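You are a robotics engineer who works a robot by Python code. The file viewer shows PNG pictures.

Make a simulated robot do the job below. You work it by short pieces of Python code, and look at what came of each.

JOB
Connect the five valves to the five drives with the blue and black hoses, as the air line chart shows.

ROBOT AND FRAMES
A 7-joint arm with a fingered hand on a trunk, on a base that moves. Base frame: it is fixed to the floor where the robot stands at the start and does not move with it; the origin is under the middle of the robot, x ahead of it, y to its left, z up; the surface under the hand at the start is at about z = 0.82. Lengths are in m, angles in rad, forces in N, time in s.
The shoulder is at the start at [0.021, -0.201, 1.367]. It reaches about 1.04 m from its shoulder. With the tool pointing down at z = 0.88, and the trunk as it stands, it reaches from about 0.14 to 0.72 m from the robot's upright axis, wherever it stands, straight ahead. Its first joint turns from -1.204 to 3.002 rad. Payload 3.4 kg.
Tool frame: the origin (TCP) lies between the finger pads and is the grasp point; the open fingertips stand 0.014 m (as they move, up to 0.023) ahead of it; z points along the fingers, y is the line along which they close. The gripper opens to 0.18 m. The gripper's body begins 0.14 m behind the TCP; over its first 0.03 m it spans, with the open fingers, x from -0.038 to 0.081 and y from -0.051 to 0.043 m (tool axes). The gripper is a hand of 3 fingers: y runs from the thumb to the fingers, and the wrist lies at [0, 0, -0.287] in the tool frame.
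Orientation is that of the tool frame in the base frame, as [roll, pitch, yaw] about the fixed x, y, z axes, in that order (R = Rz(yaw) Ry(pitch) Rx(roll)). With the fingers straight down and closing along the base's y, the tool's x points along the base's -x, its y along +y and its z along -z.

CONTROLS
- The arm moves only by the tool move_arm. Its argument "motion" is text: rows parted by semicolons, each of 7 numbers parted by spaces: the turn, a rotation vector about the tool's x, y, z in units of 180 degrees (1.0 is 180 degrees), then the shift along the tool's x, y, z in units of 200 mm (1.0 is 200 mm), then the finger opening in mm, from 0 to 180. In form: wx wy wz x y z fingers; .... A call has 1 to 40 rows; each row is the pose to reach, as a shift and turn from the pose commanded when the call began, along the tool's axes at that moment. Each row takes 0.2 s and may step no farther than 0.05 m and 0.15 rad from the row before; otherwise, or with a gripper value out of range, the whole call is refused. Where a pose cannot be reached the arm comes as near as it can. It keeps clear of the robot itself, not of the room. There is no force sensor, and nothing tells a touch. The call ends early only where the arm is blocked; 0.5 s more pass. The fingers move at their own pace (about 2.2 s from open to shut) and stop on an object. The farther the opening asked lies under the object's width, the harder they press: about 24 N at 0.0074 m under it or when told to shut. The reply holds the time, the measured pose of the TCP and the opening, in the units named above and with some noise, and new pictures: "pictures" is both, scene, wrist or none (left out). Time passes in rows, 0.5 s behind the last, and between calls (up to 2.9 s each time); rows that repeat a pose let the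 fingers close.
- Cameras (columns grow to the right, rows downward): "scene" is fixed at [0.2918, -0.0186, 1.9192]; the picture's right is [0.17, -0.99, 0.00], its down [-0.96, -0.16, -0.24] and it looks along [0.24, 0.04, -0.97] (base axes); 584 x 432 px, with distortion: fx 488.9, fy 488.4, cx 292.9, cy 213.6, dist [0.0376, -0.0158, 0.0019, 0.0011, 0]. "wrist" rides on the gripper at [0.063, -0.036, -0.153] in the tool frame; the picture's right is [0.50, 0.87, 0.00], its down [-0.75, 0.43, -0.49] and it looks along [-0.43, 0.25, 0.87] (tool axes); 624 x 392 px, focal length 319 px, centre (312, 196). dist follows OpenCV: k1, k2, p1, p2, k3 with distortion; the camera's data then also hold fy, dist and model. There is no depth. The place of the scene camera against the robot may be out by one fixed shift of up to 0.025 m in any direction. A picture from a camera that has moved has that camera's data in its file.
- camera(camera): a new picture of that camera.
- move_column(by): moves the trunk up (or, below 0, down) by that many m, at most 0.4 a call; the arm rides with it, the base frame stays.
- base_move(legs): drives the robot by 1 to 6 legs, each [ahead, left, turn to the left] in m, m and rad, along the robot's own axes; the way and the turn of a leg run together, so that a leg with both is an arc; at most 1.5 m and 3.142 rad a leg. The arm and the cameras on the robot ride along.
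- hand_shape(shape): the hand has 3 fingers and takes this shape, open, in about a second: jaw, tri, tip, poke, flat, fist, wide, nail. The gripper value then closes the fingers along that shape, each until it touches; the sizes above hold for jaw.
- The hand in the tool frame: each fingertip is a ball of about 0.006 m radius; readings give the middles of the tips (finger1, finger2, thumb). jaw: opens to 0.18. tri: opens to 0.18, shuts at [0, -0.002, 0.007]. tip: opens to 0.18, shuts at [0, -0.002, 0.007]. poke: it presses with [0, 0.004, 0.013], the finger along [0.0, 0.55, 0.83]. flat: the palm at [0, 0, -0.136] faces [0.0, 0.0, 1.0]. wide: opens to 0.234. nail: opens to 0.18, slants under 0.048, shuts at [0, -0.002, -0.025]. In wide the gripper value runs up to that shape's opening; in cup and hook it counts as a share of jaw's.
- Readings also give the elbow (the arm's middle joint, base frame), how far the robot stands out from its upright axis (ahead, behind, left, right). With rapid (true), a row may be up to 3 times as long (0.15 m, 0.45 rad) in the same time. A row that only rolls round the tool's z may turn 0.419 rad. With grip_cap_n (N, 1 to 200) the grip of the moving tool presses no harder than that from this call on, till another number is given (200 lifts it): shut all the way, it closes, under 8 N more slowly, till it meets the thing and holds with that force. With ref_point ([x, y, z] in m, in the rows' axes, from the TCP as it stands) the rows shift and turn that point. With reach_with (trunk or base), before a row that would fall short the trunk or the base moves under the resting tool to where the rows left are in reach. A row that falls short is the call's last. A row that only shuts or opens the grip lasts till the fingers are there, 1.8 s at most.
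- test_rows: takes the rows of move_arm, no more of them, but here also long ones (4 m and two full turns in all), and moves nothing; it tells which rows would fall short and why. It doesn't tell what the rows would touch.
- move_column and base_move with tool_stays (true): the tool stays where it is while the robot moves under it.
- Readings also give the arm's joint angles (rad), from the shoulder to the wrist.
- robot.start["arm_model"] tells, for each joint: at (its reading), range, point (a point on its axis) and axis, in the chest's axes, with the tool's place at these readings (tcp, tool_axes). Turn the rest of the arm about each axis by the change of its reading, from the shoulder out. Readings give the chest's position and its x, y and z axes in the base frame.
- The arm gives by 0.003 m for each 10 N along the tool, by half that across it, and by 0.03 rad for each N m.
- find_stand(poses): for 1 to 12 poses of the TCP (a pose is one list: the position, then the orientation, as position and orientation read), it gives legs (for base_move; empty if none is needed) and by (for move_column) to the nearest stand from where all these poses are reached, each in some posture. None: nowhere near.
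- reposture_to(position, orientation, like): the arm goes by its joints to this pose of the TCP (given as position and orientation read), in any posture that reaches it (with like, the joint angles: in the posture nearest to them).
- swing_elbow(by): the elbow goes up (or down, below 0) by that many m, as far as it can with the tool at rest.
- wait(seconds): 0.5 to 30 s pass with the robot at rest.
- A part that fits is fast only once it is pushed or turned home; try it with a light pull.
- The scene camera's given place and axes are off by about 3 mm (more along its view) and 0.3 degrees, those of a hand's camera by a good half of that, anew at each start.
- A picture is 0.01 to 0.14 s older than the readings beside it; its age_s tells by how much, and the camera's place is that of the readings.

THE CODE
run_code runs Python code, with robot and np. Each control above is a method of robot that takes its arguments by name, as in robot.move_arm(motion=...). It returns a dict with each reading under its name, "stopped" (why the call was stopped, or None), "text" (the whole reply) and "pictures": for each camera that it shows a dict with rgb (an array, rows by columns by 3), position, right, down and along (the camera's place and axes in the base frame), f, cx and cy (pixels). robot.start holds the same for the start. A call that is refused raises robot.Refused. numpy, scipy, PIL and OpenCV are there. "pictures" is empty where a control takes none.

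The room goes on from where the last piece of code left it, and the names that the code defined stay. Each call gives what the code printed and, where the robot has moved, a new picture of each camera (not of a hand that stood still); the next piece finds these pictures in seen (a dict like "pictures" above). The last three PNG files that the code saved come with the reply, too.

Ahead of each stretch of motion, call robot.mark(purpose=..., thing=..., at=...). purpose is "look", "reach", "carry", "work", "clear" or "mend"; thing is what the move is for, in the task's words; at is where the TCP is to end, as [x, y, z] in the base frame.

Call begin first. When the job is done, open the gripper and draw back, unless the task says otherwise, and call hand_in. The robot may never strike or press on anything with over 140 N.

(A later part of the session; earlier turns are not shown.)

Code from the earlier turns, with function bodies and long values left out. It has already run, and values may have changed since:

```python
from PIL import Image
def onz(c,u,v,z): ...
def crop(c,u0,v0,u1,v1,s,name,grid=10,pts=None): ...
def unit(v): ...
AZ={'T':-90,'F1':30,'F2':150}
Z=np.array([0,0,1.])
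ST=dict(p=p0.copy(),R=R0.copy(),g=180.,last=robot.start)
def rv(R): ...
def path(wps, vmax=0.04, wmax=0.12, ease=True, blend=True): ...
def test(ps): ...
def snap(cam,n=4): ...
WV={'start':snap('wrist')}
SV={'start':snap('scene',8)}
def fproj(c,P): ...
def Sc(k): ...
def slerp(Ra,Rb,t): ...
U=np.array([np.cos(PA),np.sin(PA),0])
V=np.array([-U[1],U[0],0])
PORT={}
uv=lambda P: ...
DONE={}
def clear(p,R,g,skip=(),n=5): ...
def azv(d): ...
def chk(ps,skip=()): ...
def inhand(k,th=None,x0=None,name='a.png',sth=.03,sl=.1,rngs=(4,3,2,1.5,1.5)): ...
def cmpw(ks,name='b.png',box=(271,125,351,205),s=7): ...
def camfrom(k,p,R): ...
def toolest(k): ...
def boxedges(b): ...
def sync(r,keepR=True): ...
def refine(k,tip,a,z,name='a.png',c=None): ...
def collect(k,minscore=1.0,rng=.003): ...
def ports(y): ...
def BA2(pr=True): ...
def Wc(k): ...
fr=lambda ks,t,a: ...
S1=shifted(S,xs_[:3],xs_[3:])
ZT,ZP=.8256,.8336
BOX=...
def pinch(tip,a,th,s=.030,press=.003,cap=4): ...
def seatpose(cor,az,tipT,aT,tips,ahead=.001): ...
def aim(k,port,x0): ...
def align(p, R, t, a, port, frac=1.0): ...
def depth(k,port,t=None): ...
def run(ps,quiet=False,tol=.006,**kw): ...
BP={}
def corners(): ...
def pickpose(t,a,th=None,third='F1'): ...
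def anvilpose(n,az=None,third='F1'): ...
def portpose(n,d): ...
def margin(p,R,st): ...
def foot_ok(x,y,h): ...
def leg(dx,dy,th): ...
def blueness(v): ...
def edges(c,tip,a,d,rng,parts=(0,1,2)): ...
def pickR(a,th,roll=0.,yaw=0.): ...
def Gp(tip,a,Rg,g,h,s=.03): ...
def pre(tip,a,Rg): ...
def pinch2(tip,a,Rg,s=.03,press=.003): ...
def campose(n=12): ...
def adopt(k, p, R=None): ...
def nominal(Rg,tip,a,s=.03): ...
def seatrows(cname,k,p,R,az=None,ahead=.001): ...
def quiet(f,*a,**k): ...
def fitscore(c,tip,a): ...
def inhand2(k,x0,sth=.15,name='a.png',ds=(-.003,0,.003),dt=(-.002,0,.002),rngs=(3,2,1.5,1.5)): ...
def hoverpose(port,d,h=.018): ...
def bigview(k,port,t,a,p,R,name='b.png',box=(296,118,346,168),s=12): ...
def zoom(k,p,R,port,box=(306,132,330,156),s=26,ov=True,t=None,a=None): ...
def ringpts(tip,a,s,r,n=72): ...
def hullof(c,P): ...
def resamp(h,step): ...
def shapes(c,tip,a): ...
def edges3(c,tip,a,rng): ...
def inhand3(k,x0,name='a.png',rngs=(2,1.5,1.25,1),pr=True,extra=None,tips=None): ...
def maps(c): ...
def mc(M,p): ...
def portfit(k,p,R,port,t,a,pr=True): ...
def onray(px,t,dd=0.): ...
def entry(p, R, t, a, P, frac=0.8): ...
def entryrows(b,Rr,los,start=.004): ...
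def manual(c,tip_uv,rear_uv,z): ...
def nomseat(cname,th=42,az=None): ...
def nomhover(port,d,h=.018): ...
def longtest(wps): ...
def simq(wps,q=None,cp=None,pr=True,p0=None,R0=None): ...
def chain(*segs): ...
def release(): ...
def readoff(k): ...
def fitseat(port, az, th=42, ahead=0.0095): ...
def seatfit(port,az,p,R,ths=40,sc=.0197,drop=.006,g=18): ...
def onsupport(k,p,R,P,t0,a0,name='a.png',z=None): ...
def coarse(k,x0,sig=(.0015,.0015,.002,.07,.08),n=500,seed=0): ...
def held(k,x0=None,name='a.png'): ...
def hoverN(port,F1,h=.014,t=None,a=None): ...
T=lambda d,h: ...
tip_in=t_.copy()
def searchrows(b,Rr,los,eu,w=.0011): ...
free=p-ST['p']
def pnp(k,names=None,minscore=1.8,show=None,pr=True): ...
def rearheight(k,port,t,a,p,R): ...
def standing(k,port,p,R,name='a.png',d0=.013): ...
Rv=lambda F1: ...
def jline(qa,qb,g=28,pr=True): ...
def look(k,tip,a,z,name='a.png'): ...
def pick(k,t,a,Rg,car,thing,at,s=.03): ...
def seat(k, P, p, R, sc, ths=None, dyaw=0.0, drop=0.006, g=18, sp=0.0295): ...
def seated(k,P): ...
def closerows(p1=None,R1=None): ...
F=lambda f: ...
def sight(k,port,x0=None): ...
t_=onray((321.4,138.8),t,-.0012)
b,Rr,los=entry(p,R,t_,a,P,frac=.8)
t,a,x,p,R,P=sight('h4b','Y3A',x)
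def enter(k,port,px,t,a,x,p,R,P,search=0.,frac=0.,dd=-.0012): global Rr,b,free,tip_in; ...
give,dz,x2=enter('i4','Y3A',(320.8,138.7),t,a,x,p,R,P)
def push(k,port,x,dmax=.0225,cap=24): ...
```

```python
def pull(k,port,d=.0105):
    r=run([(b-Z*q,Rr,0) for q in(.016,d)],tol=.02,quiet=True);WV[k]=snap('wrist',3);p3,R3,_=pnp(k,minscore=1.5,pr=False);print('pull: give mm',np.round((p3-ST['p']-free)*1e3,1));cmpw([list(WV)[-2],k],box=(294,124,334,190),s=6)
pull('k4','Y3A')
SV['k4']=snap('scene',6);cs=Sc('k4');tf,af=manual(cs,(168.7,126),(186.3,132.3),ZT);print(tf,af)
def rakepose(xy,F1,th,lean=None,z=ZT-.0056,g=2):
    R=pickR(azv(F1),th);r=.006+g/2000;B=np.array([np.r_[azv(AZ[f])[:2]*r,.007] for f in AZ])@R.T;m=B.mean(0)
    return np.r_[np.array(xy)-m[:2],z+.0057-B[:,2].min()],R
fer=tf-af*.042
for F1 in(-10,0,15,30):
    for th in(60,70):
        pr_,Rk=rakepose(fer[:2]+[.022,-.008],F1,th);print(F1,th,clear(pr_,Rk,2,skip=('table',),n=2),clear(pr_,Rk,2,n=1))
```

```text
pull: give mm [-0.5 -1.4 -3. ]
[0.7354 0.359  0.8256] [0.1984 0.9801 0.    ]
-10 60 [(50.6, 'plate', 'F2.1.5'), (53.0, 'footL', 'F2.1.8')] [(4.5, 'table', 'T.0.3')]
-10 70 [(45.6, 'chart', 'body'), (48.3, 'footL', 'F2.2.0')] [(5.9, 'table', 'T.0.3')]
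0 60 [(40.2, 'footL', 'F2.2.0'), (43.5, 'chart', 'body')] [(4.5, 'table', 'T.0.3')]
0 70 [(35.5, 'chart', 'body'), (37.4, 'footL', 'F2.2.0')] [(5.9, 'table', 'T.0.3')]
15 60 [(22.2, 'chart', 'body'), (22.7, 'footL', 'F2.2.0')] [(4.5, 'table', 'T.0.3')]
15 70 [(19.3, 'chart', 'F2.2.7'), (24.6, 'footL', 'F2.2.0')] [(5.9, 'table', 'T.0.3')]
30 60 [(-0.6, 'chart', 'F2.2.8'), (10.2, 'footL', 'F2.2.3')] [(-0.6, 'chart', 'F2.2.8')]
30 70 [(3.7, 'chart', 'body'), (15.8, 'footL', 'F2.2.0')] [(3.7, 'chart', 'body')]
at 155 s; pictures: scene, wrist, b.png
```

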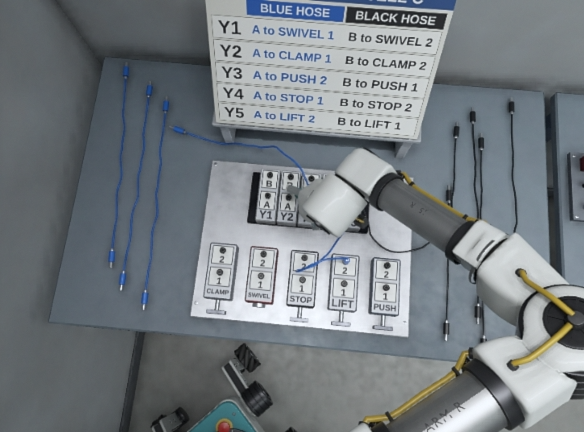

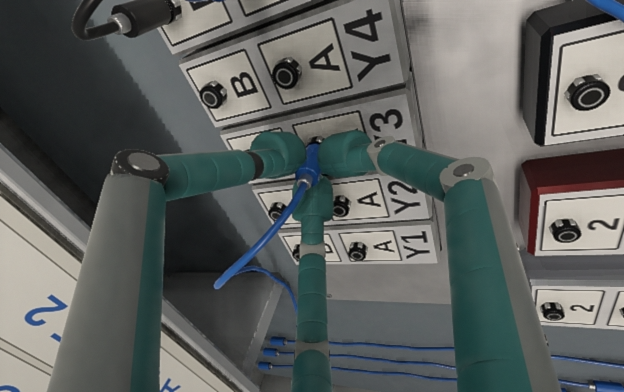

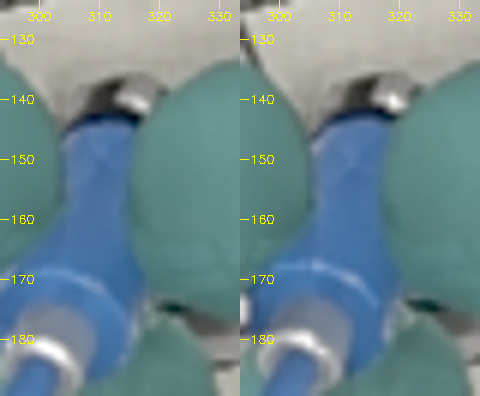

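```python
DONE['Y3A']='blue'
p0,R0=ST['p'].copy(),ST['R'].copy()
k0,Rk=rakepose(fer[:2]+[.022,-.010],5,66);k1,Rk1=rakepose([.665,.292],15,62)
Rm=pickR(azv(285),82)
W1=[(p0+Z*.09,R0,28),(np.array([.60,.16,1.02]),Rm,15),(k0+[-.02,0,.07],slerp(Rm,Rk,.9),2),(k0+Z*.01,Rk,2),(k0,Rk,2),(k1,Rk1,2)]
simq(W1);print(longtest(W1))
tq=np.array([.70,.335,ZT]);aq=azv(50);Rq=pickR(aq,41);
for az,F1 in((30,30),(49,49),(49,90),(10,0)):
    pS,RS=fitseat('PUSH2',az,40);ph,Ri=hoverN('PUSH2',F1)
    W2=W1+[(pre(tq,aq,Rq),Rq,26),(np.array([.56,.15,1.0]),Rq,11),(np.array([.49,-.12,1.0]),RS,11),(pS,RS,11),(ph,Ri,0),(ph-Z*.04,Ri,0)]
    print(az,F1,longtest(W2)[:120],clear(pS-Z*.006,RS,18,n=4));q,w=simq(W2,pr=(az==30));print(np.round(q,2),w)
```

```text
[ 1.31  1.92 -1.57  1.94 -1.75  1.01  1.74] err 0.0 elbow [ 0.32 -0.32  1.36]
[ 1.41  1.28 -1.43  1.52 -1.71  1.66  0.31] err 0.0 elbow [ 0.46 -0.13  1.32]
[ 1.35  0.92 -1.6   1.12 -1.98  1.16 -0.85] err 0.0 elbow [ 0.48 -0.    1.28]
[ 1.26  0.87 -1.61  0.98 -1.98  0.99 -1.03] err 0.0 elbow [0.47 0.01 1.25]
[ 1.24  0.86 -1.61  0.96 -1.98  0.97 -1.03] err 0.0 elbow [0.47 0.01 1.25]
[ 1.25  1.04 -1.68  1.44 -2.21  0.96 -0.81] err 0.0 elbow [ 0.47 -0.05  1.26]
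would fall short: row 8 (row 8: joint 5, 7 at its end (1 is at the shoulder); short by 0.02 m and 1.414 rad; another posture of the arm reaches the last pose; with reach_with the robot looks for a place from which the rows are in reach) /8
30 30 would fall short: row 8, 9, 11, 13, 14 (row 8: joint 5, 7 at its end (1 is at the shoulder); short by 0.02 m and 1.414 r [(1.1, 'fPUSH1', 'T.0.7'), (1.7, 'PUSH', 'T.0.0'), (2.6, 'fPUSH2', 'T.0.0'), (37.9, 'plate', 'T.0.3')]
[ 1.31  1.92 -1.57  1.94 -1.75  1.01  1.74] err 0.0 elbow [ 0.32 -0.32  1.36]
[ 1.41  1.28 -1.43  1.52 -1.71  1.66  0.31] err 0.0 elbow [ 0.46 -0.13  1.32]
[ 1.35  0.92 -1.6   1.12 -1.98  1.16 -0.85] err 0.0 elbow [ 0.48 -0.    1.28]
[ 1.26  0.87 -1.61  0.98 -1.98  0.99 -1.03] err 0.0 elbow [0.47 0.01 1.25]
[ 1.24  0.86 -1.61  0.96 -1.98  0.97 -1.03] err 0.0 elbow [0.47 0.01 1.25]
[ 1.25  1.04 -1.68  1.44 -2.21  0.96 -0.81] err 0.0 elbow [ 0.47 -0.05  1.26]
[ 1.13  1.24 -1.67  1.57 -2.62  0.36 -0.99] err 0.0 elbow [ 0.45 -0.13  1.27]
[ 1.11  1.88 -1.55  2.2  -2.39  0.41 -1.23] err 0.0 elbow [ 0.33 -0.31  1.38]
[ 1.17  2.54 -1.94  2.25 -2.41  0.04 -1.36] err 0.0 elbow [ 0.1  -0.38  1.44]
[ 1.38  2.46 -2.32  1.94 -2.39 -0.2  -1.59] err 0.0 elbow [ 0.11 -0.39  1.37]
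[-1.01  2.57 -0.83  1.81 -2.52 -0.56 -0.12] err 0.019 elbow [0.45 0.05 1.48]
[-1.05  2.49 -0.73  1.78 -2.63 -0.47 -0.02] err 0.0 elbow [0.46 0.03 1.46]
[-1.05  2.49 -0.73  1.78 -2.63 -0.47 -0.02] 0.0
49 49 would fall short: row 8, 9, 11, 13, 14 (row 8: joint 5, 7 at its end (1 is at the shoulder); short by 0.02 m and 1.414 r [(-2.4, 'fPUSH1', 'T.0.7'), (1.7, 'PUSH', 'T.0.0'), (4.1, 'fPUSH2', 'T.0.0'), (37.9, 'plate', 'T.0.3')]
[-1.05  2.53 -0.71  1.84 -2.62 -0.36 -0.33] 0.0
49 90 would fall short: row 8, 9, 11 (row 8: joint 5, 7 at its end (1 is at the shoulder); short by 0.02 m and 1.414 rad; anot [(-2.4, 'fPUSH1', 'T.0.7'), (1.7, 'PUSH', 'T.0.0'), (4.1, 'fPUSH2', 'T.0.0'), (37.9, 'plate', 'T.0.3')]
[-0.98  2.51 -0.71  1.95 -2.42 -0.11 -1.25] 0.0
10 0 would fall short: row 8, 9, 11, 12 (row 8: joint 5, 7 at its end (1 is at the shoulder); short by 0.02 m and 1.414 rad;  [(1.7, 'PUSH', 'T.0.0'), (1.8, 'fPUSH2', 'T.0.0'), (14.3, 'fPUSH1', 'T.0.7'), (23.6, 'LIFT', 'T.1.0')]
[ 0.66  1.93 -1.59  1.62 -1.11  0.92 -1.78] 0.0
at 155 s; pictures: scene, wrist
```

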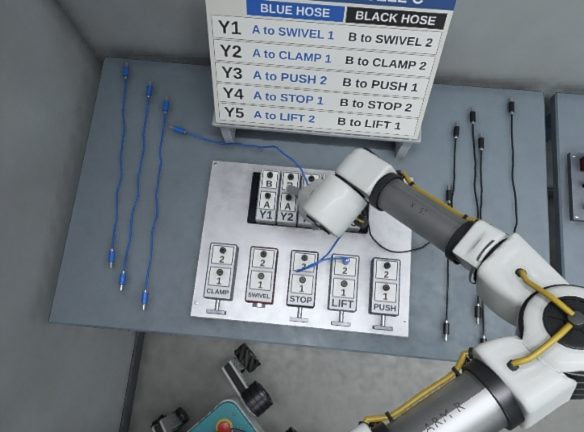

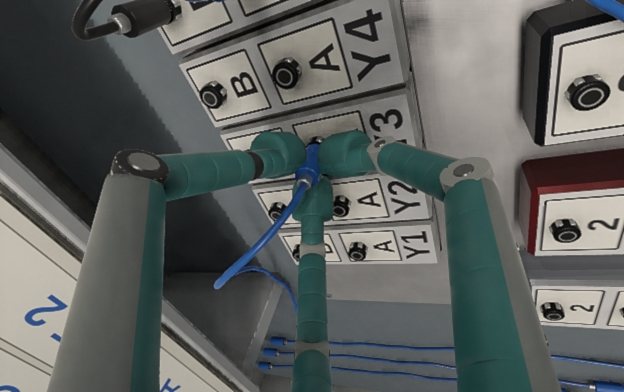

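```python
def rows(ps):
    out=[];prev=np.zeros(3)
    for p,R,g in ps:
        v=rv(ST['R'].T@R);n=np.linalg.norm(v)
        if n>1e-6:
            w=v*(1-2*np.pi/n)
            if np.linalg.norm(w-prev)<np.linalg.norm(v-prev): v=w
        prev=v;out.append(' '.join('%.6f'%x for x in np.r_[v/np.pi,ST['R'].T@(p-ST['p'])/.2])+' %.1f'%g)
    return '; '.join(out)
print(longtest(W1))
for az,F1 in((12,0),(20,0),(12,330)):
    pS,RS=fitseat('PUSH2',az,40);ph,Ri=hoverN('PUSH2',F1)
    W2=W1+[(pre(tq,aq,Rq),Rq,26),(np.array([.56,.15,1.0]),slerp(Rq,RS,.6),11),(np.array([.49,-.12,1.0]),RS,11),(pS,RS,11),(ph,Ri,0),(ph-Z*.04,Ri,0)]
    print(az,F1,longtest(W2)[:120]);q,w=simq(W2,pr=False);print(np.round(q,2),w)
rel=release()
go=chain(rel,([(p0+Z*.09,R0,28),(np.array([.60,.16,1.02]),Rm,15),(k0+[-.02,0,.07],slerp(Rm,Rk,.9),2),(k0+Z*.015,Rk,2)],dict(vmax=.04,wmax=.14)))
print(len(go),test(go)[:100],chk(go[6:]))
```

```text
every row is in reach /8
12 0 every row is in reach /14
[ 0.62  1.93 -1.57  1.63 -1.09  0.9  -1.79] 0.0
20 0 every row is in reach /14
[ 0.47  1.94 -1.49  1.63 -1.02  0.85 -1.82] 0.0
12 330 every row is in reach /15
[ 0.89  1.97 -1.8   1.61 -1.04  0.91 -1.4 ] 0.0
29 every row is in reach
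fingertips at the last pose, as now bent (base frame): [[0.757, 0.307, 0.848], (-2.6, 'chart', 'F1.1.0', 16)
at 155 s; pictures: scene, wrist
```

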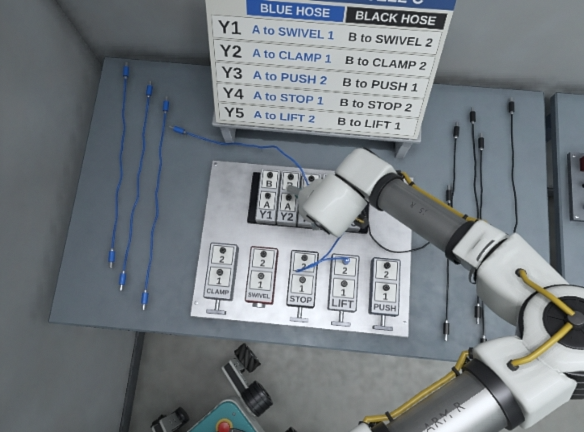

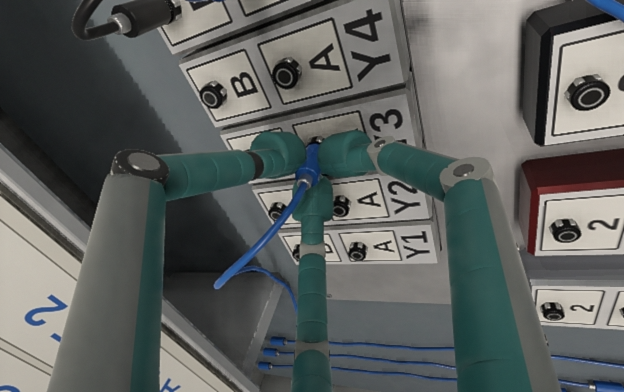

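```python
go=chain(rel,([(p0+Z*.09,R0,28),(np.array([.575,.19,1.02]),Rm,15),(k0+[-.06,.015,.085],slerp(Rm,Rk,.9),2),(k0+[-.004,0,.04],Rk,2),(k0+Z*.015,Rk,2)],dict(vmax=.04,wmax=.14)))
s=test(go);c_=chk(go[6:]);print(len(go),s[:100],c_)
if s.startswith('every') and c_[0]>12:
    robot.mark(purpose='clear',thing='blue plug in Y3 A',at=(p0+Z*.08).tolist());run(go[:5],tol=.02,quiet=True)
    robot.mark(purpose='mend',thing='rake the other plug of the second blue hose out from the chart',at=k1.tolist());run(go[5:])
    WV['k4b']=snap('wrist');tf,af=refine('k4b',tf,af,ZT)
```

```text
30 every row is in reach
fingertips at the last pose, as now bent (base frame): [[0.757, 0.307, 0.848], (20.4, 'table', 'T.0.3', 23)
t 162.4 pos [0.7461 0.3069 0.8484] err mm [-0.1 -0.7 -0.1] rot [-0.6  4.5  3. ] w 0.0001 q [ 1.22  0.9  -1.5   1.05 -2.04  1.05 -1.02] 
tips [[2.9, 2.7, 6.3], [-3.5, 3.1, 7.0], [0.1, -3.2, 5.7]] chest z 1.3354
edges [[39, 69, 0]] rms 0.37
plug [0.736  0.3607 0.8256] [0.232  0.9727 0.    ] moved mm [-0.3  2. ] deg -2.0
at 162 s; pictures: scene, wrist, a.png
```

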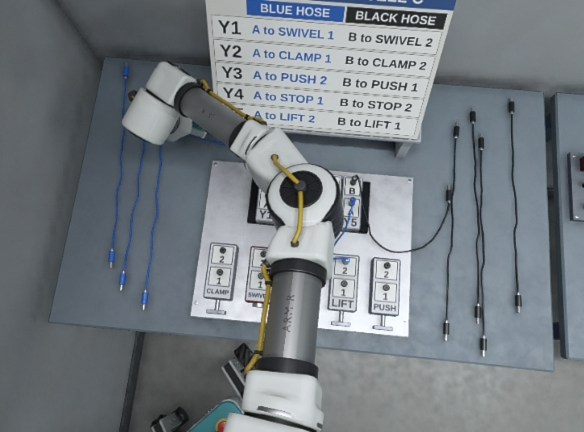

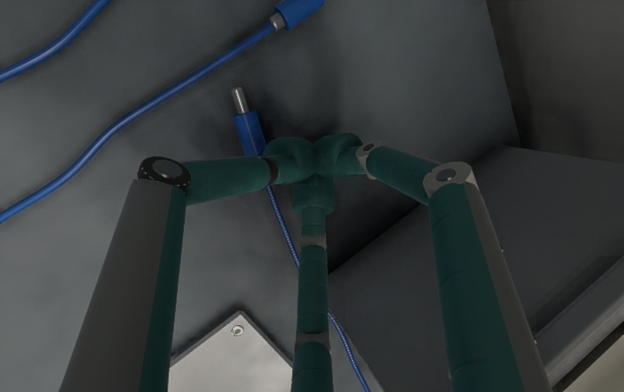

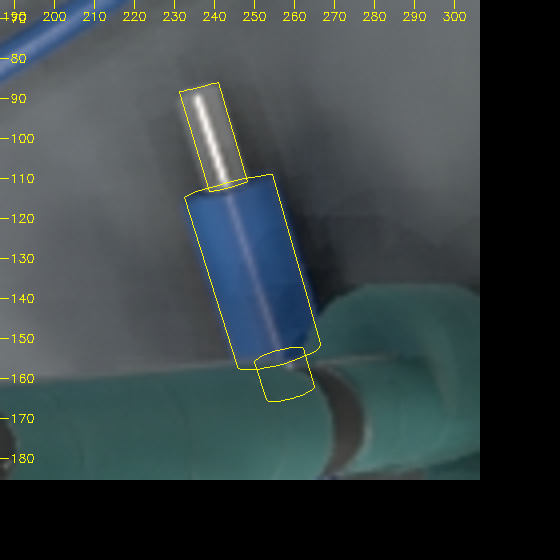

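```python
k1,Rk1=rakepose([.668,.298],15,62);Rl=pickR(azv(30),50);pl=np.array([.655,.295,.875])
ps=chain([(k0+Z*.006,Rk,2),(k0,Rk,2)],([(k1,Rk1,2)],dict(vmax=.02,wmax=.1)),([(k1+[.003,0,.025],Rk1,6),(pl,Rl,26)],dict(vmax=.03,wmax=.14)));print(len(ps),test(ps)[:60],chk(ps,skip=('table',)))
r=run(ps);WV['k4c']=snap('wrist');Image.fromarray(WV['k4c']['rgb']).resize((1248,784),Image.BICUBIC).save('a.png')
```

```text
13 every row is in reach
fingertips at the last pose, as now be (19.6, 'plate', 'F2.1.0', 7)
t 165.5 pos [0.654  0.2956 0.8754] err mm [-1.   0.6  0.4] rot [ 0.7 -2.4 -0.8] w 0.0254 q [ 1.2   1.2  -1.6   1.73 -2.5   0.88 -0.81] 
tips [[16.3, 9.7, 7.4], [-16.9, 10.2, 6.9], [0.0, -19.1, 6.6]] chest z 1.3331
at 166 s; pictures: scene, wrist, a.png
```

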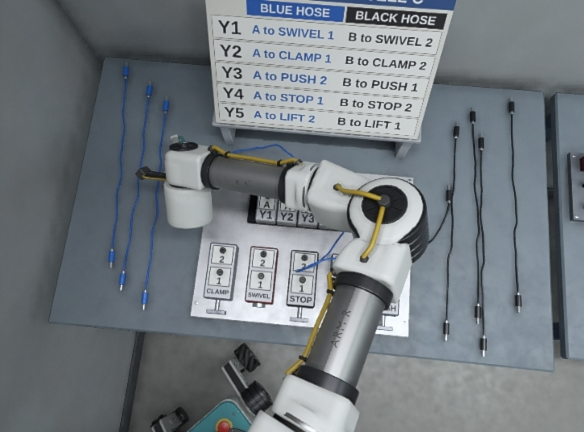

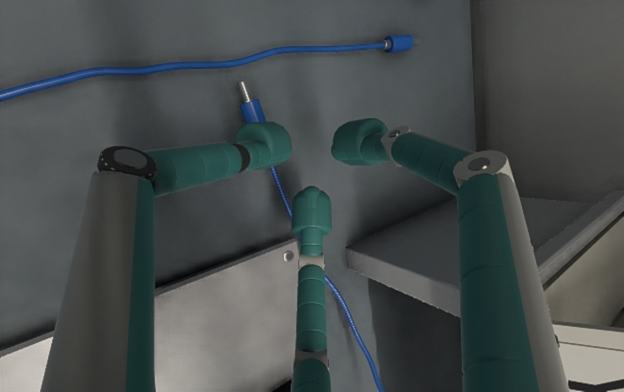

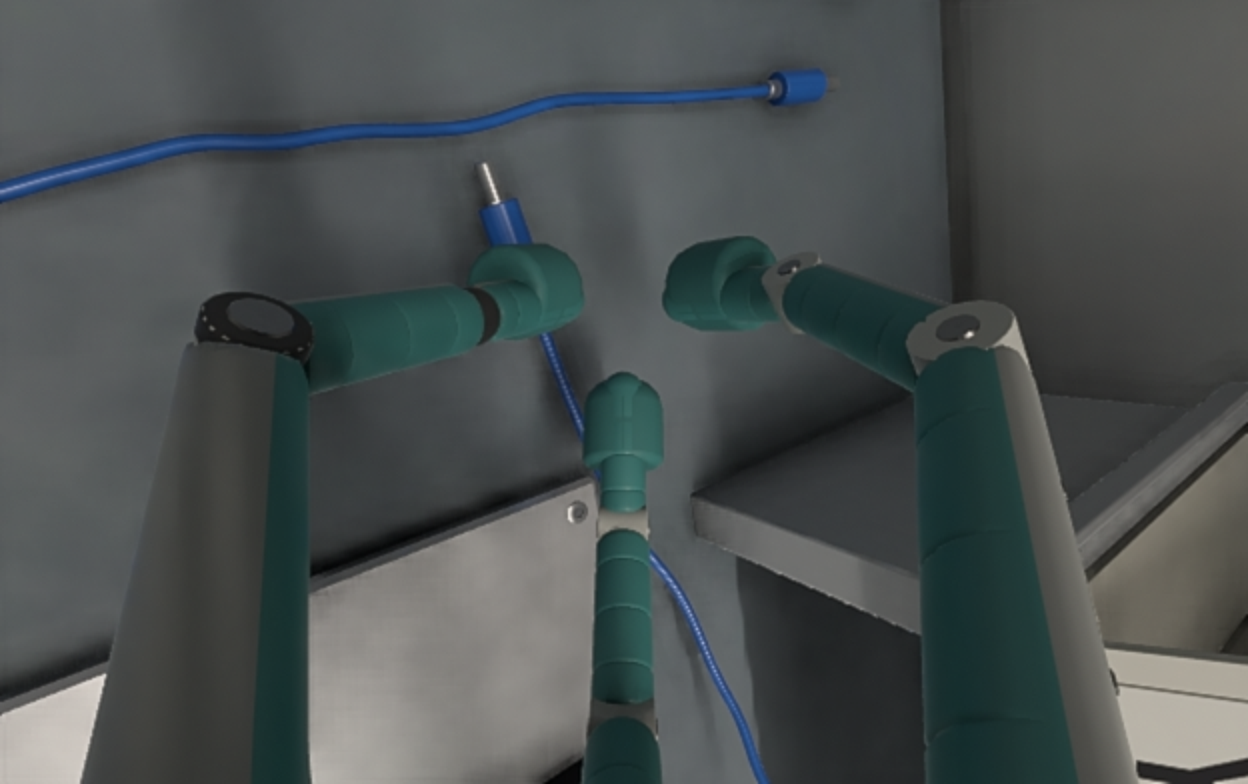

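```python
c=Wc('k4c');t_=onz(c,242,81.5,ZT);r_=onz(c,274,172,.8223);af=unit((t_-r_)*[1,1,0]);tf,af=refine('k4c',t_,af,ZT);print(tf,uv(tf),np.degrees(np.arctan2(af[1],af[0])))
print([np.round(onz(c,*q,.8223),3) for q in((274,172),(290,215),(327,277),(352,325),(380,388))])
for th in(41,47,55):
    for yaw in(0,-10,-20):
        Rg=pickR(af,th,0,yaw);print(th,yaw,clear(Gp(tf,af,Rg,22,0),Rg,22,skip=('table',),n=3))
crop(Sc('k4'),190,100,260,170,12,'b.png',pts=fproj(S1,np.array([U*.712+V*.18+Z*.95,U*.72+V*.168+Z*.82,U*.72+V*.15+Z*.82])))
```

```text
edges [[30, 37, 0]] rms 0.65
plug [0.6424 0.3506 0.8256] [-0.2602  0.9656  0.    ] moved mm [-1.2  0.5] deg 0.0
[0.6424 0.3506 0.8256] [0.6655 0.3045 0.8256] 105.08108974136785
[array([0.659, 0.292, 0.822]), array([0.668, 0.26 , 0.822]), array([0.694, 0.204, 0.822]), array([0.715, 0.152, 0.822]), array([0.742, 0.074, 0.822])]
41 0 [(-38.9, 'chart', 'body'), (-24.1, 'footL', 'body'), (21.4, 'plate', 'T.1.7')]
41 -10 [(-16.3, 'chart', 'body'), (-1.1, 'footL', 'body'), (25.0, 'plate', 'T.1.8')]
41 -20 [(6.6, 'chart', 'body'), (12.7, 'footL', 'F2.2.3'), (29.2, 'plate', 'F2.1.7')]
47 0 [(-32.7, 'chart', 'body'), (-21.3, 'footL', 'body'), (28.1, 'plate', 'T.1.7')]
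47 -10 [(-14.4, 'chart', 'body'), (-1.1, 'footL', 'body'), (32.2, 'plate', 'T.1.7')]
47 -20 [(5.4, 'chart', 'body'), (15.2, 'footL', 'F2.2.3'), (35.1, 'plate', 'F2.1.7')]
55 0 [(-21.4, 'chart', 'body'), (-10.1, 'footL', 'body'), (36.2, 'plate', 'T.1.5')]
55 -10 [(-7.0, 'chart', 'body'), (4.0, 'footL', 'body'), (41.1, 'plate', 'T.1.5')]
55 -20 [(7.5, 'chart', 'body'), (19.6, 'footL', 'F2.2.7'), (42.2, 'plate', 'F2.1.5')]
at 166 s; pictures: a.png, b.png
```

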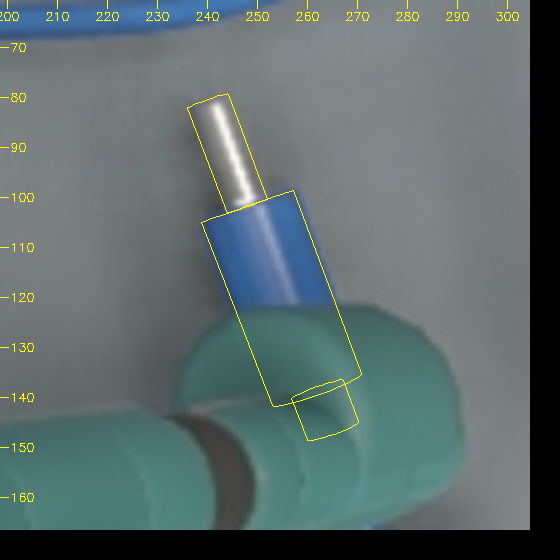

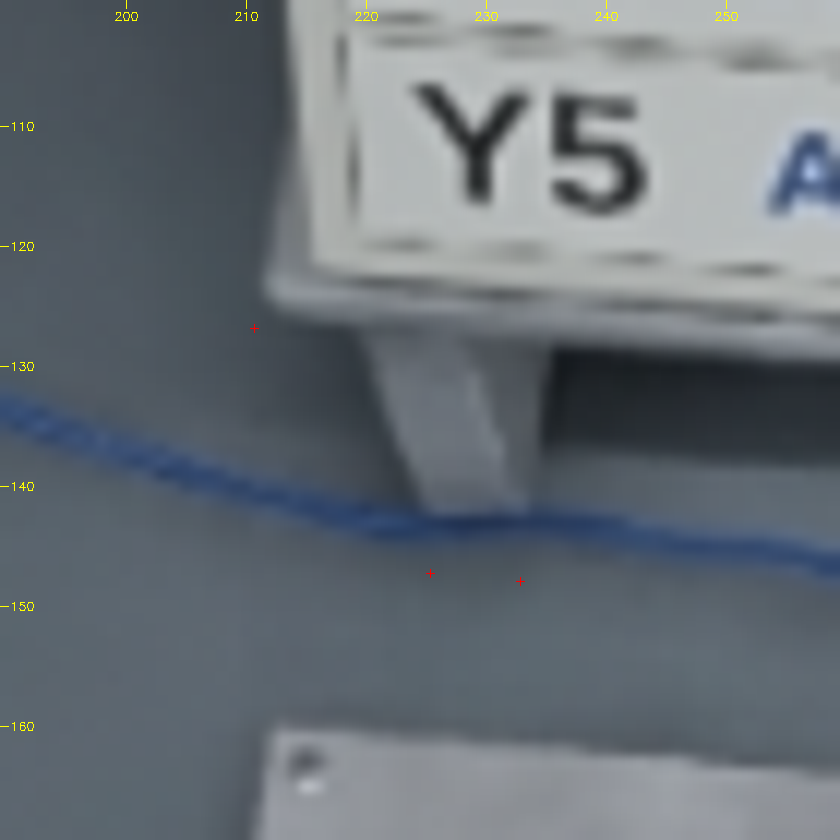

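```python
BOX['footL']=(.731,.9,.15,.168,.8,.95);BOX['footR']=(.731,.9,-.252,-.232,.8,.95)
for th,roll,yaw in((49,5,-16),(49,5,-19),(47,4,-19),(47,-4,-19),(51,6,-16)):
    Rg=pickR(af,th,roll,yaw);print(th,roll,yaw,clear(Gp(tf,af,Rg,22,0),Rg,22,n=4),clear(pre(tf,af,Rg),Rg,26,n=1))
Rg=pickR(af,48,4,-19);pp=pre(tf,af,Rg)+af*.006
go=path([((ST['p']+pp)/2+Z*.008,slerp(ST['R'],Rg,.55),26),(pp,Rg,26)],vmax=.04,wmax=.14);print(len(go),test(go)[:200],chk(go));simq([go[-1]])
pS,RS=fitseat('PUSH2',12,42);ph,Ri=hoverN('PUSH2',0)
W2=[(pp,Rg,26),(np.array([.60,.29,.90]),pickR(azv(65),48),11),(np.array([.54,.15,1.0]),pickR(azv(30),48),11),(np.array([.49,-.10,1.0]),RS,11),(pS,RS,11),(ph,Ri,0),(ph-Z*.04,Ri,0)];print(longtest(W2));simq(W2)
```

```text
49 5 -16 [(1.9, 'table', 'T.0.3'), (9.9, 'chart', 'body'), (27.0, 'footL', 'F2.2.3'), (34.6, 'plate', 'T.1.8')] [(7.5, 'chart', 'F2.2.8')]
49 5 -19 [(1.9, 'table', 'T.0.3'), (15.6, 'chart', 'body'), (30.1, 'footL', 'F2.2.3'), (36.5, 'plate', 'T.1.8')] [(12.2, 'chart', 'F2.2.7')]
47 4 -19 [(1.9, 'table', 'T.0.3'), (12.8, 'chart', 'body'), (27.9, 'footL', 'F2.2.3'), (34.6, 'plate', 'T.1.8')] [(12.2, 'chart', 'F2.2.8')]
47 -4 -19 [(-6.0, 'chart', 'body'), (1.9, 'table', 'F2.0.3'), (19.0, 'footL', 'F2.2.5'), (34.9, 'plate', 'F2.1.7')] [(-0.9, 'chart', 'body')]
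51 6 -16 [(1.8, 'table', 'T.0.3'), (13.2, 'chart', 'body'), (29.6, 'footL', 'F2.2.3'), (36.4, 'plate', 'T.1.8')] [(7.0, 'chart', 'F2.2.7')]
9 would fall short: row 9 (row 9: joint 7 at its end (1 is at the shoulder); short by 0.004 m and 0.052 rad; another posture of the arm reaches the last pose; with reach_with the robot looks for a place (12.8, 'chart', 'F2.2.8', 8)
[ 0.51  1.14 -0.88  1.25 -1.19  0.6  -3.  ] err 0.198 elbow [ 0.42 -0.14  1.18]
would fall short: row 1 (row 1: joint 7 at its end (1 is at the shoulder); short by 0.003 m and 0.07 rad; another posture of the arm reaches the last pose; with reach_with the robot looks for a place from which the rows are in reach) /7
[ 0.51  1.14 -0.88  1.25 -1.19  0.6  -3.  ] err 0.198 elbow [ 0.42 -0.14  1.18]
[ 0.54  1.38 -0.96  1.7  -1.85  0.45 -2.03] err 0.0 elbow [ 0.42 -0.2   1.26]
[ 0.55  1.77 -0.9   2.36 -2.49  0.94 -0.68] err 0.0 elbow [ 0.38 -0.26  1.39]
[ 1.28  2.48 -1.87  2.51 -2.79  0.65 -0.71] err 0.108 elbow [ 0.12 -0.38  1.41]
[ 1.57  2.57 -2.26  2.22 -2.86  0.34 -1.04] err 0.135 elbow [ 0.07 -0.39  1.31]
[ 0.56  2.02 -1.48  1.68 -1.05  0.94 -1.81] err 0.0 elbow [ 0.32 -0.29  1.45]
[ 0.55  1.94 -1.53  1.64 -1.06  0.88 -1.81] err 0.0 elbow [ 0.34 -0.29  1.43]
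at 166 s; pictures: scene, wrist
```

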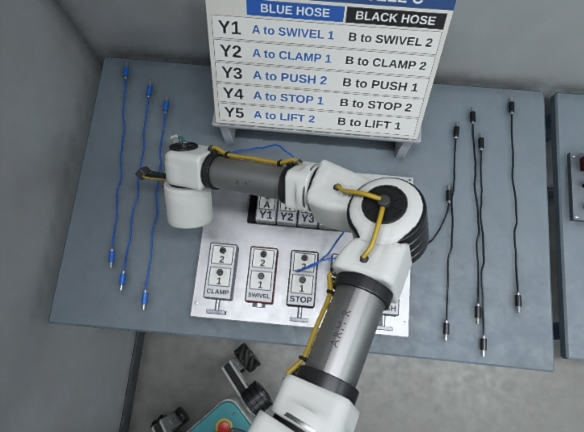

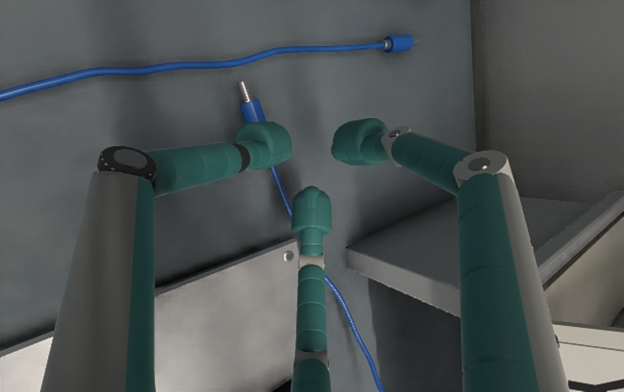

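```python
for yaw in(-21,-23,-25,-27):
    Rg=pickR(af,48,2,yaw);pp=pre(tf,af,Rg)+af*.004
    go=path([((ST['p']+pp)/2+Z*.008,slerp(ST['R'],Rg,.55),26),(pp,Rg,27)],vmax=.04,wmax=.14);s=test(chain(go,[(Gp(tf,af,Rg,16,-.003),Rg,20)]));print(yaw,s[:70].split('\n')[0],chk(go))
    if s.startswith('every'): break
yaw4=yaw-1;Rg=pickR(af,48,2,yaw4);pp=pre(tf,af,Rg)+af*.004;go=path([((ST['p']+pp)/2+Z*.008,slerp(ST['R'],Rg,.55),26),(pp,Rg,27)],vmax=.04,wmax=.14)
if test(go).startswith('every') and chk(go)[0]>10:
    robot.mark(purpose='reach',thing='other plug of the second blue hose',at=Gp(tf,af,Rg,16,0).tolist())
    run(go);WV['p4f']=snap('wrist');tf,af=look('p4f',tf,af,ZT)
```

```text
-21 would fall short: row 9, 10 (row 9: joint 7 at its end (1 is at the sh (12.8, 'chart', 'F2.2.8', 8)
-23 would fall short: row 10 (row 10: joint 7 at its end (1 is at the shou (16.7, 'chart', 'F2.2.8', 8)
-25 every row is in reach (18.8, 'table', 'T.0.3', 7)
t 168.5 pos [0.6507 0.3184 0.8535] err mm [-1.1  0.2 -0.1] rot [-0.8 -1.6 -1.4] w 0.026 q [ 0.62  1.21 -1.08  1.33 -1.2   0.46 -2.98] 
tips [[17.4, 9.9, 8.2], [-16.9, 10.2, 6.9], [0.0, -19.1, 6.6]] chest z 1.3325
edges [[17, 50, 28]] rms 0.48
plug [0.6432 0.3507 0.8256] [-0.2484  0.9687  0.    ] moved mm [0.5 0.1] deg -0.7
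at 168 s; pictures: scene, wrist, a.png
```

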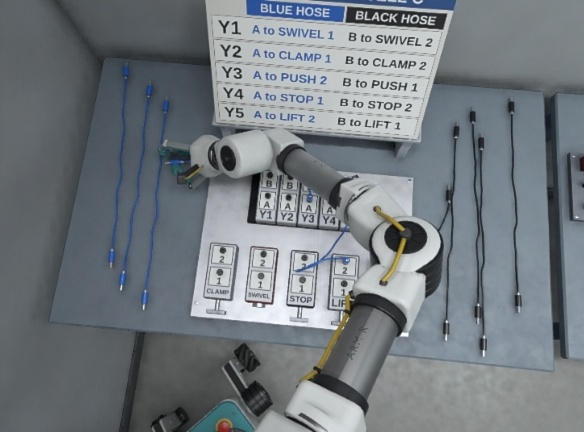

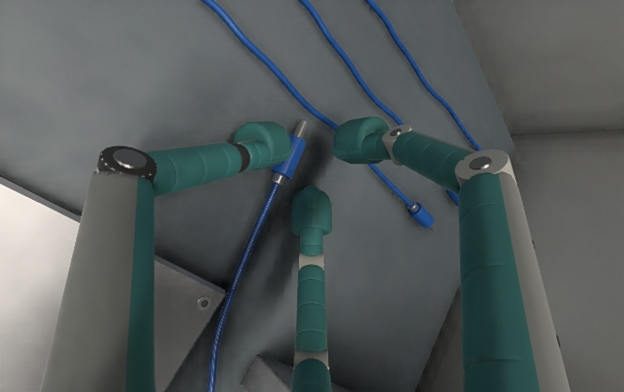

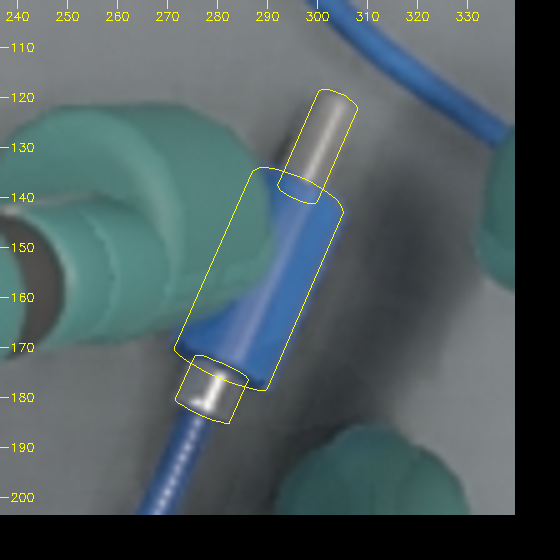

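```python
Rg=pickR(af,48,1,-26.5);pn=pinch2(tf,af,Rg,s=.0285);pn[0]=(pn[0][0],pn[0][1],26);pn[1]=(pn[1][0],Rg,26);pn[2]=(pn[2][0],Rg,24);pn[3]=(pn[3][0],Rg,19);print(test(pn)[:80])
r=run(pn,grip_cap_n=4);WV['g4f']=snap('wrist',4)
def ontable(k,tip,a,z=ZT,name='a.png'):
    p,R=toolest(k);p=WV[k]['cmd'][0]+readoff(k);c=camfrom(k,p,R);t,a=refine(k,tip,a,z,name=name,c=c);tp=p+WV[k]['tips']@R.T;l=np.cross(Z,a)
    print('az',np.degrees(np.arctan2(a[1],a[0])).round(1),'hand az',np.degrees(np.arctan2(R[1,2],R[0,2])).round(1),'balls s,left,up',[np.round([(t-q)@a*1e3,(q-t)@l*1e3,(q-t)[2]*1e3],1).tolist() for q in tp]);return t,a
t_,a_=ontable('g4f',tf,af)
```

```text
every row is in reach
fingertips at the last pose, as now bent (base frame): [[0
t 170.1 pos [0.6502 0.326  0.8356] err mm [0.  2.3 3. ] rot [ 3.8  3.  -0.8] w 0.0181 q [ 0.61  1.16 -1.08  1.29 -1.18  0.46 -2.99] 
tips [[6.6, 3.4, 5.2], [-10.9, 7.9, 6.0], [-0.6, -11.6, 5.5]] chest z 1.3322
edges [[16, 48, 29]] rms 0.47
plug [0.6456 0.3515 0.8256] [-0.1445  0.9895  0.    ] moved mm [-0.1  0.3] deg -6.1
az 98.3 hand az 77.0 balls s,left,up [[17.8, -2.5, 11.1], [30.7, -11.4, 2.0], [23.9, 9.6, 1.6]]
at 170 s; pictures: scene, wrist, a.png
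```

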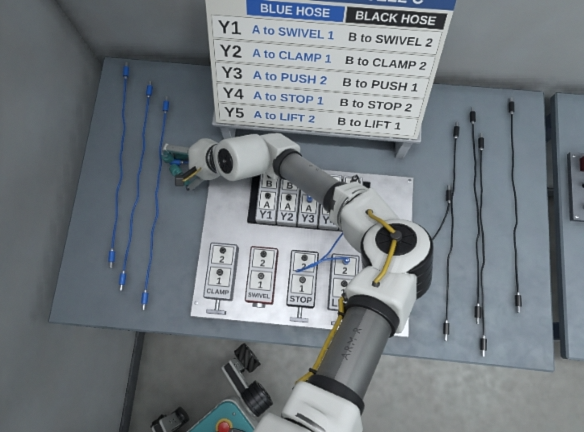

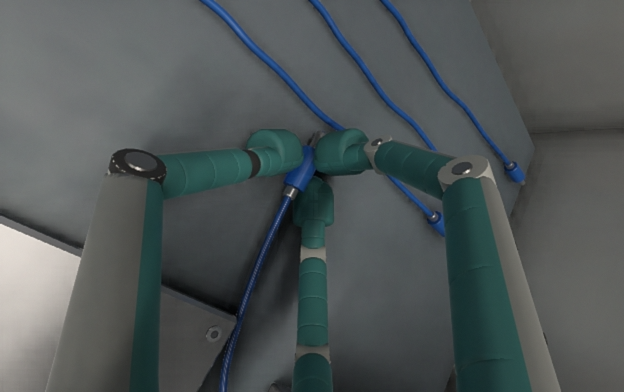

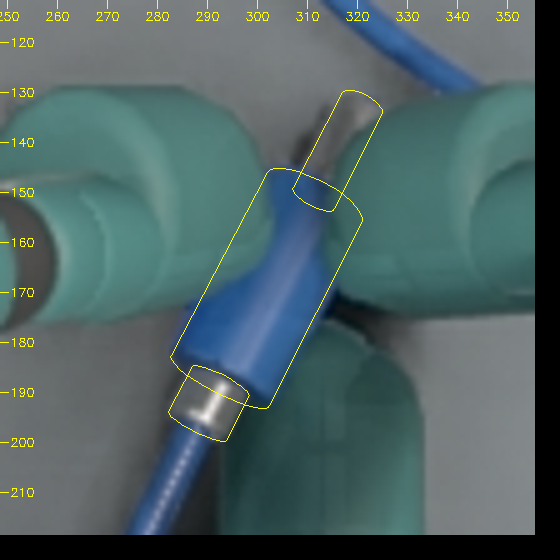

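```python
p0=ST['p'].copy();R0=ST['R'].copy();t3,a3=BP['b3n'];R3n=pickR(a3,41,0,-4);p3n=pre(t3,a3,R3n)
def tail(ph,Ri,F1):
    return [(ph,Ri,0),(ph-Z*.04,Ri,0),(ph+Z*.07,Ri,28),(np.array([.46,0.,1.02]),Rv(F1-60),28),(np.array([.42,.2,1.0]),slerp(Rv(F1-130),R3n,.4),28),(p3n,R3n,26)]
head=[(p0+Z*.05+[-.01,-.01,0],pickR(azv(70),50),11),(np.array([.57,.17,1.0]),pickR(azv(40),58),11)]
for nm,(pS,RS),F1 in(('PUSH2 az10',fitseat('PUSH2',10,42),0),('PUSH2 az10 F330',fitseat('PUSH2',10,42),-30),('PUSH2 az-10',fitseat('PUSH2',-10,42),-30),('PUSH2 az25',fitseat('PUSH2',25,42),0),('valvesNR 40',nomseat('valvesNR',42,40),0),('valvesNR 40 F330',nomseat('valvesNR',42,40),-30),('Y4A',fitseat('Y4A',10,42),-30)):
    ph,Ri=hoverN('PUSH2',F1);W=head+[(np.array([.55,-.06,1.0]),pickR(azv(25),58),11),(pS+Z*.04,RS,11),(pS-Z*.006,RS,11),(pS+Z*.04,RS,11)]+tail(ph,Ri,F1)
    print(nm,longtest(W)[:130]);q,w=simq(W[:5],pr=False);q2,w2=simq(W[:7],pr=False);print('   ',np.round(q,2),np.round(q2,2),round(w2,2))
```

```text
PUSH2 az10 would fall short: row 13 (row 13: joint 1, 2 at its end (1 is at the shoulder); short by 0.097 m and 0.593 rad; another posture of
    [ 1.61  2.57 -2.27  2.22 -2.86  0.39 -1.03] [ 0.46  2.03 -1.44  1.68 -0.99  0.9  -1.84] 0.0
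PUSH2 az10 F330 would fall short: row 14 (row 14: joint 1, 2 at its end (1 is at the shoulder); short by 0.087 m and 0.489 rad; another posture of
    [ 1.61  2.57 -2.27  2.22 -2.86  0.39 -1.03] [ 0.76  2.05 -1.65  1.66 -0.98  0.94 -1.42] 0.0
PUSH2 az-10 would fall short: row 13 (row 13: joint 1, 2 at its end (1 is at the shoulder); short by 0.087 m and 0.489 rad; another posture of
    [ 1.78  2.57 -2.33  2.39 -2.86  0.91 -0.77] [ 1.14  2.06 -1.81  1.64 -1.19  1.12 -1.32] 0.0
PUSH2 az25 would fall short: row 10, 11, 12, 13 (row 10: joint 2, 5 at its end (1 is at the shoulder); short by 0.163 m and 1.012 rad; anothe
    [ 1.45  2.53 -2.29  2.   -2.45 -0.03 -1.52] [-0.99  2.51 -0.88  1.73 -2.49 -0.71  0.32] 0.02
valvesNR 40 would fall short: row 11, 12, 13, 14 (row 11: joint 2, 5 at its end (1 is at the shoulder); short by 0.163 m and 1.012 rad; anothe
    [ 1.17  2.12 -2.17  1.82 -2.18 -0.27 -1.64] [-0.98  2.5  -0.88  1.73 -2.52 -0.7   0.33] 0.07
valvesNR 40 F330 would fall short: row 11, 12, 13, 14 (row 11: joint 2, 5 at its end (1 is at the shoulder); short by 0.128 m and 0.803 rad; anothe
    [ 1.17  2.12 -2.17  1.82 -2.18 -0.27 -1.64] [-0.92  2.42 -0.93  1.69 -2.45 -0.77  0.73] 0.12
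Y4A every row is in reach /14
    [ 1.82  2.14 -2.33  2.19 -2.86  0.82 -0.73] [ 1.41  2.09 -1.9   1.63 -1.33  1.25 -1.27] 0.0
at 170 s; pictures: scene, wrist
```

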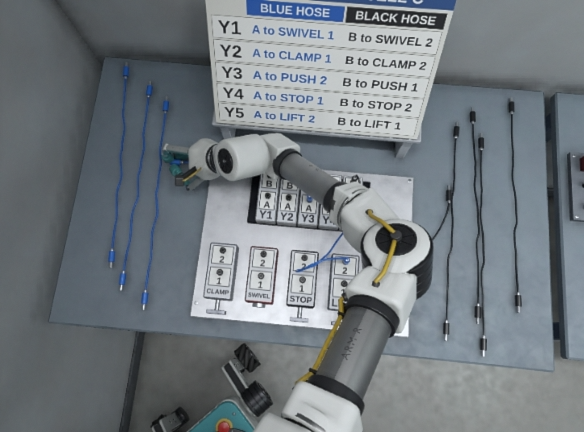

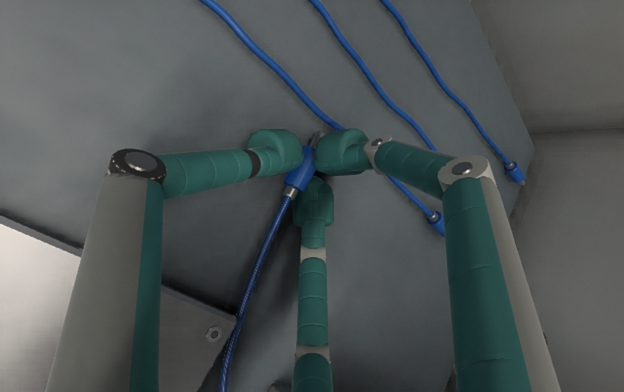

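```python
for az in(10,14,18):
  for th in(42,46):
    pS,RS=fitseat('PUSH2',az,th);pS0,RS0=fitseat('PUSH2',az-10,th+3);ph,Ri=hoverN('PUSH2',-20)
    W=head+[(np.array([.55,-.06,1.0]),pickR(azv(20),58),11),(pS0+Z*.04,RS0,11),(pS-Z*.006,RS,11),(pS+Z*.03,RS,11),((pS+ph)/2+Z*.02,pickR(azv(-12),62),0)]+tail(ph,Ri,-20)
    q,w=simq(W[:5],pr=False);q2,w2=simq(W[:8],pr=False);print(az,th,longtest(W)[:60],np.round(q,2),np.round(q2,2))
```

```text
10 42 would fall short: row 14 (row 14: joint 1, 2 at its end (1 i [ 1.61  2.57 -2.27  2.22 -2.86  0.39 -1.03] [ 1.05  2.04 -1.75  1.64 -1.19  1.11 -1.46]
10 46 every row is in reach /14 [ 1.54  2.57 -2.24  2.22 -2.81  0.42 -1.  ] [ 1.06  2.04 -1.75  1.64 -1.19  1.11 -1.46]
14 42 would fall short: row 14 (row 14: joint 1, 2 at its end (1 i [ 1.57  2.57 -2.27  2.18 -2.86  0.29 -1.08] [ 1.08  2.04 -1.76  1.64 -1.2   1.12 -1.46]
14 46 every row is in reach /14 [ 1.5   2.56 -2.23  2.18 -2.76  0.32 -1.08] [ 1.09  2.04 -1.76  1.64 -1.21  1.12 -1.46]
18 42 would fall short: row 14 (row 14: joint 1, 2 at its end (1 i [ 1.53  2.57 -2.26  2.13 -2.77  0.18 -1.19] [ 1.09  2.04 -1.77  1.64 -1.21  1.13 -1.46]
18 46 every row is in reach /14 [ 1.46  2.53 -2.23  2.13 -2.7   0.23 -1.16] [ 1.12  2.04 -1.78  1.64 -1.22  1.14 -1.45]
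at 170 s; pictures: scene, wrist
```

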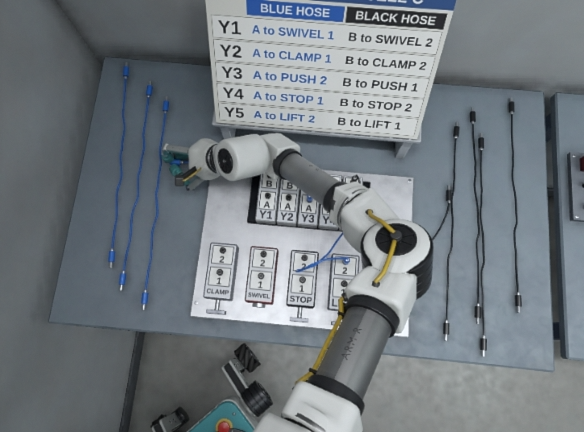

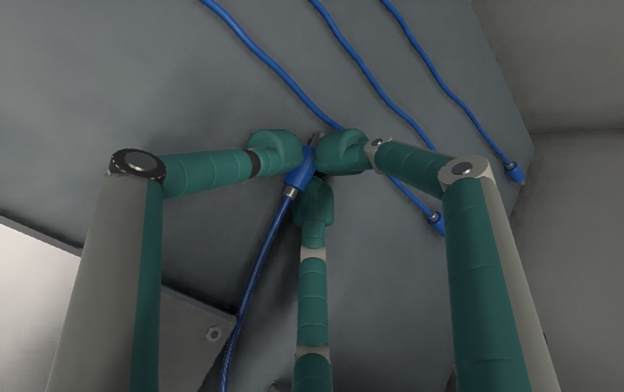

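```python
pS0,RS0=fitseat('PUSH2',3,47)
ps=chain([(p0+Z*h,R0,11) for h in(.004,.013)],([(p0+Z*.05+[-.012,-.01,0],pickR(azv(68),50),11),(np.array([.60,.27,.94]),pickR(azv(55),54),11)],dict(vmax=.03,wmax=.12)));print(test(ps)[:50],chk(ps[2:]))
robot.mark(purpose='carry',thing='other plug of the second blue hose',at=pS0.tolist())
r=run(ps);WV['l4f']=snap('wrist',3);x1=np.r_[-.0045,-.003,.0075,-.36,np.radians(48)]
tipT,aT,xh=inhand('l4f',x0=x1,th=x1[4],sth=.15,sl=2.);print(xh);cmpw(['g4f','l4f'],s=6)
```

```text
every row is in reach
fingertips at the last pose, (25.1, 'table', 'T.0.3', 0)
t 172.3 pos [0.6007 0.2707 0.9392] err mm [ 0.7  0.7 -0.8] rot [ 0.9  1.6 -0.8] w 0.0146 q [ 0.86  1.44 -1.16  1.84 -2.02  0.72 -1.64] 
tips [[6.3, 2.6, 5.3], [-11.0, 6.0, 7.3], [-0.1, -13.3, 5.4]] chest z 1.3327
edges [[15, 47, 27]] rms 0.44
centre [-6.2 -4.1  8. ] tip [13.9 -0.2 25.7] a [0.7428 0.1448 0.6537] theta 47.6 ball dist [11.7, 10.9, 11.2] s [18.5, 29.6, 25.5] pinch above axis 1.7
[-0.0062 -0.0041  0.008  -0.2538  0.8307]
at 172 s; pictures: scene, wrist, a.png, b.png
```

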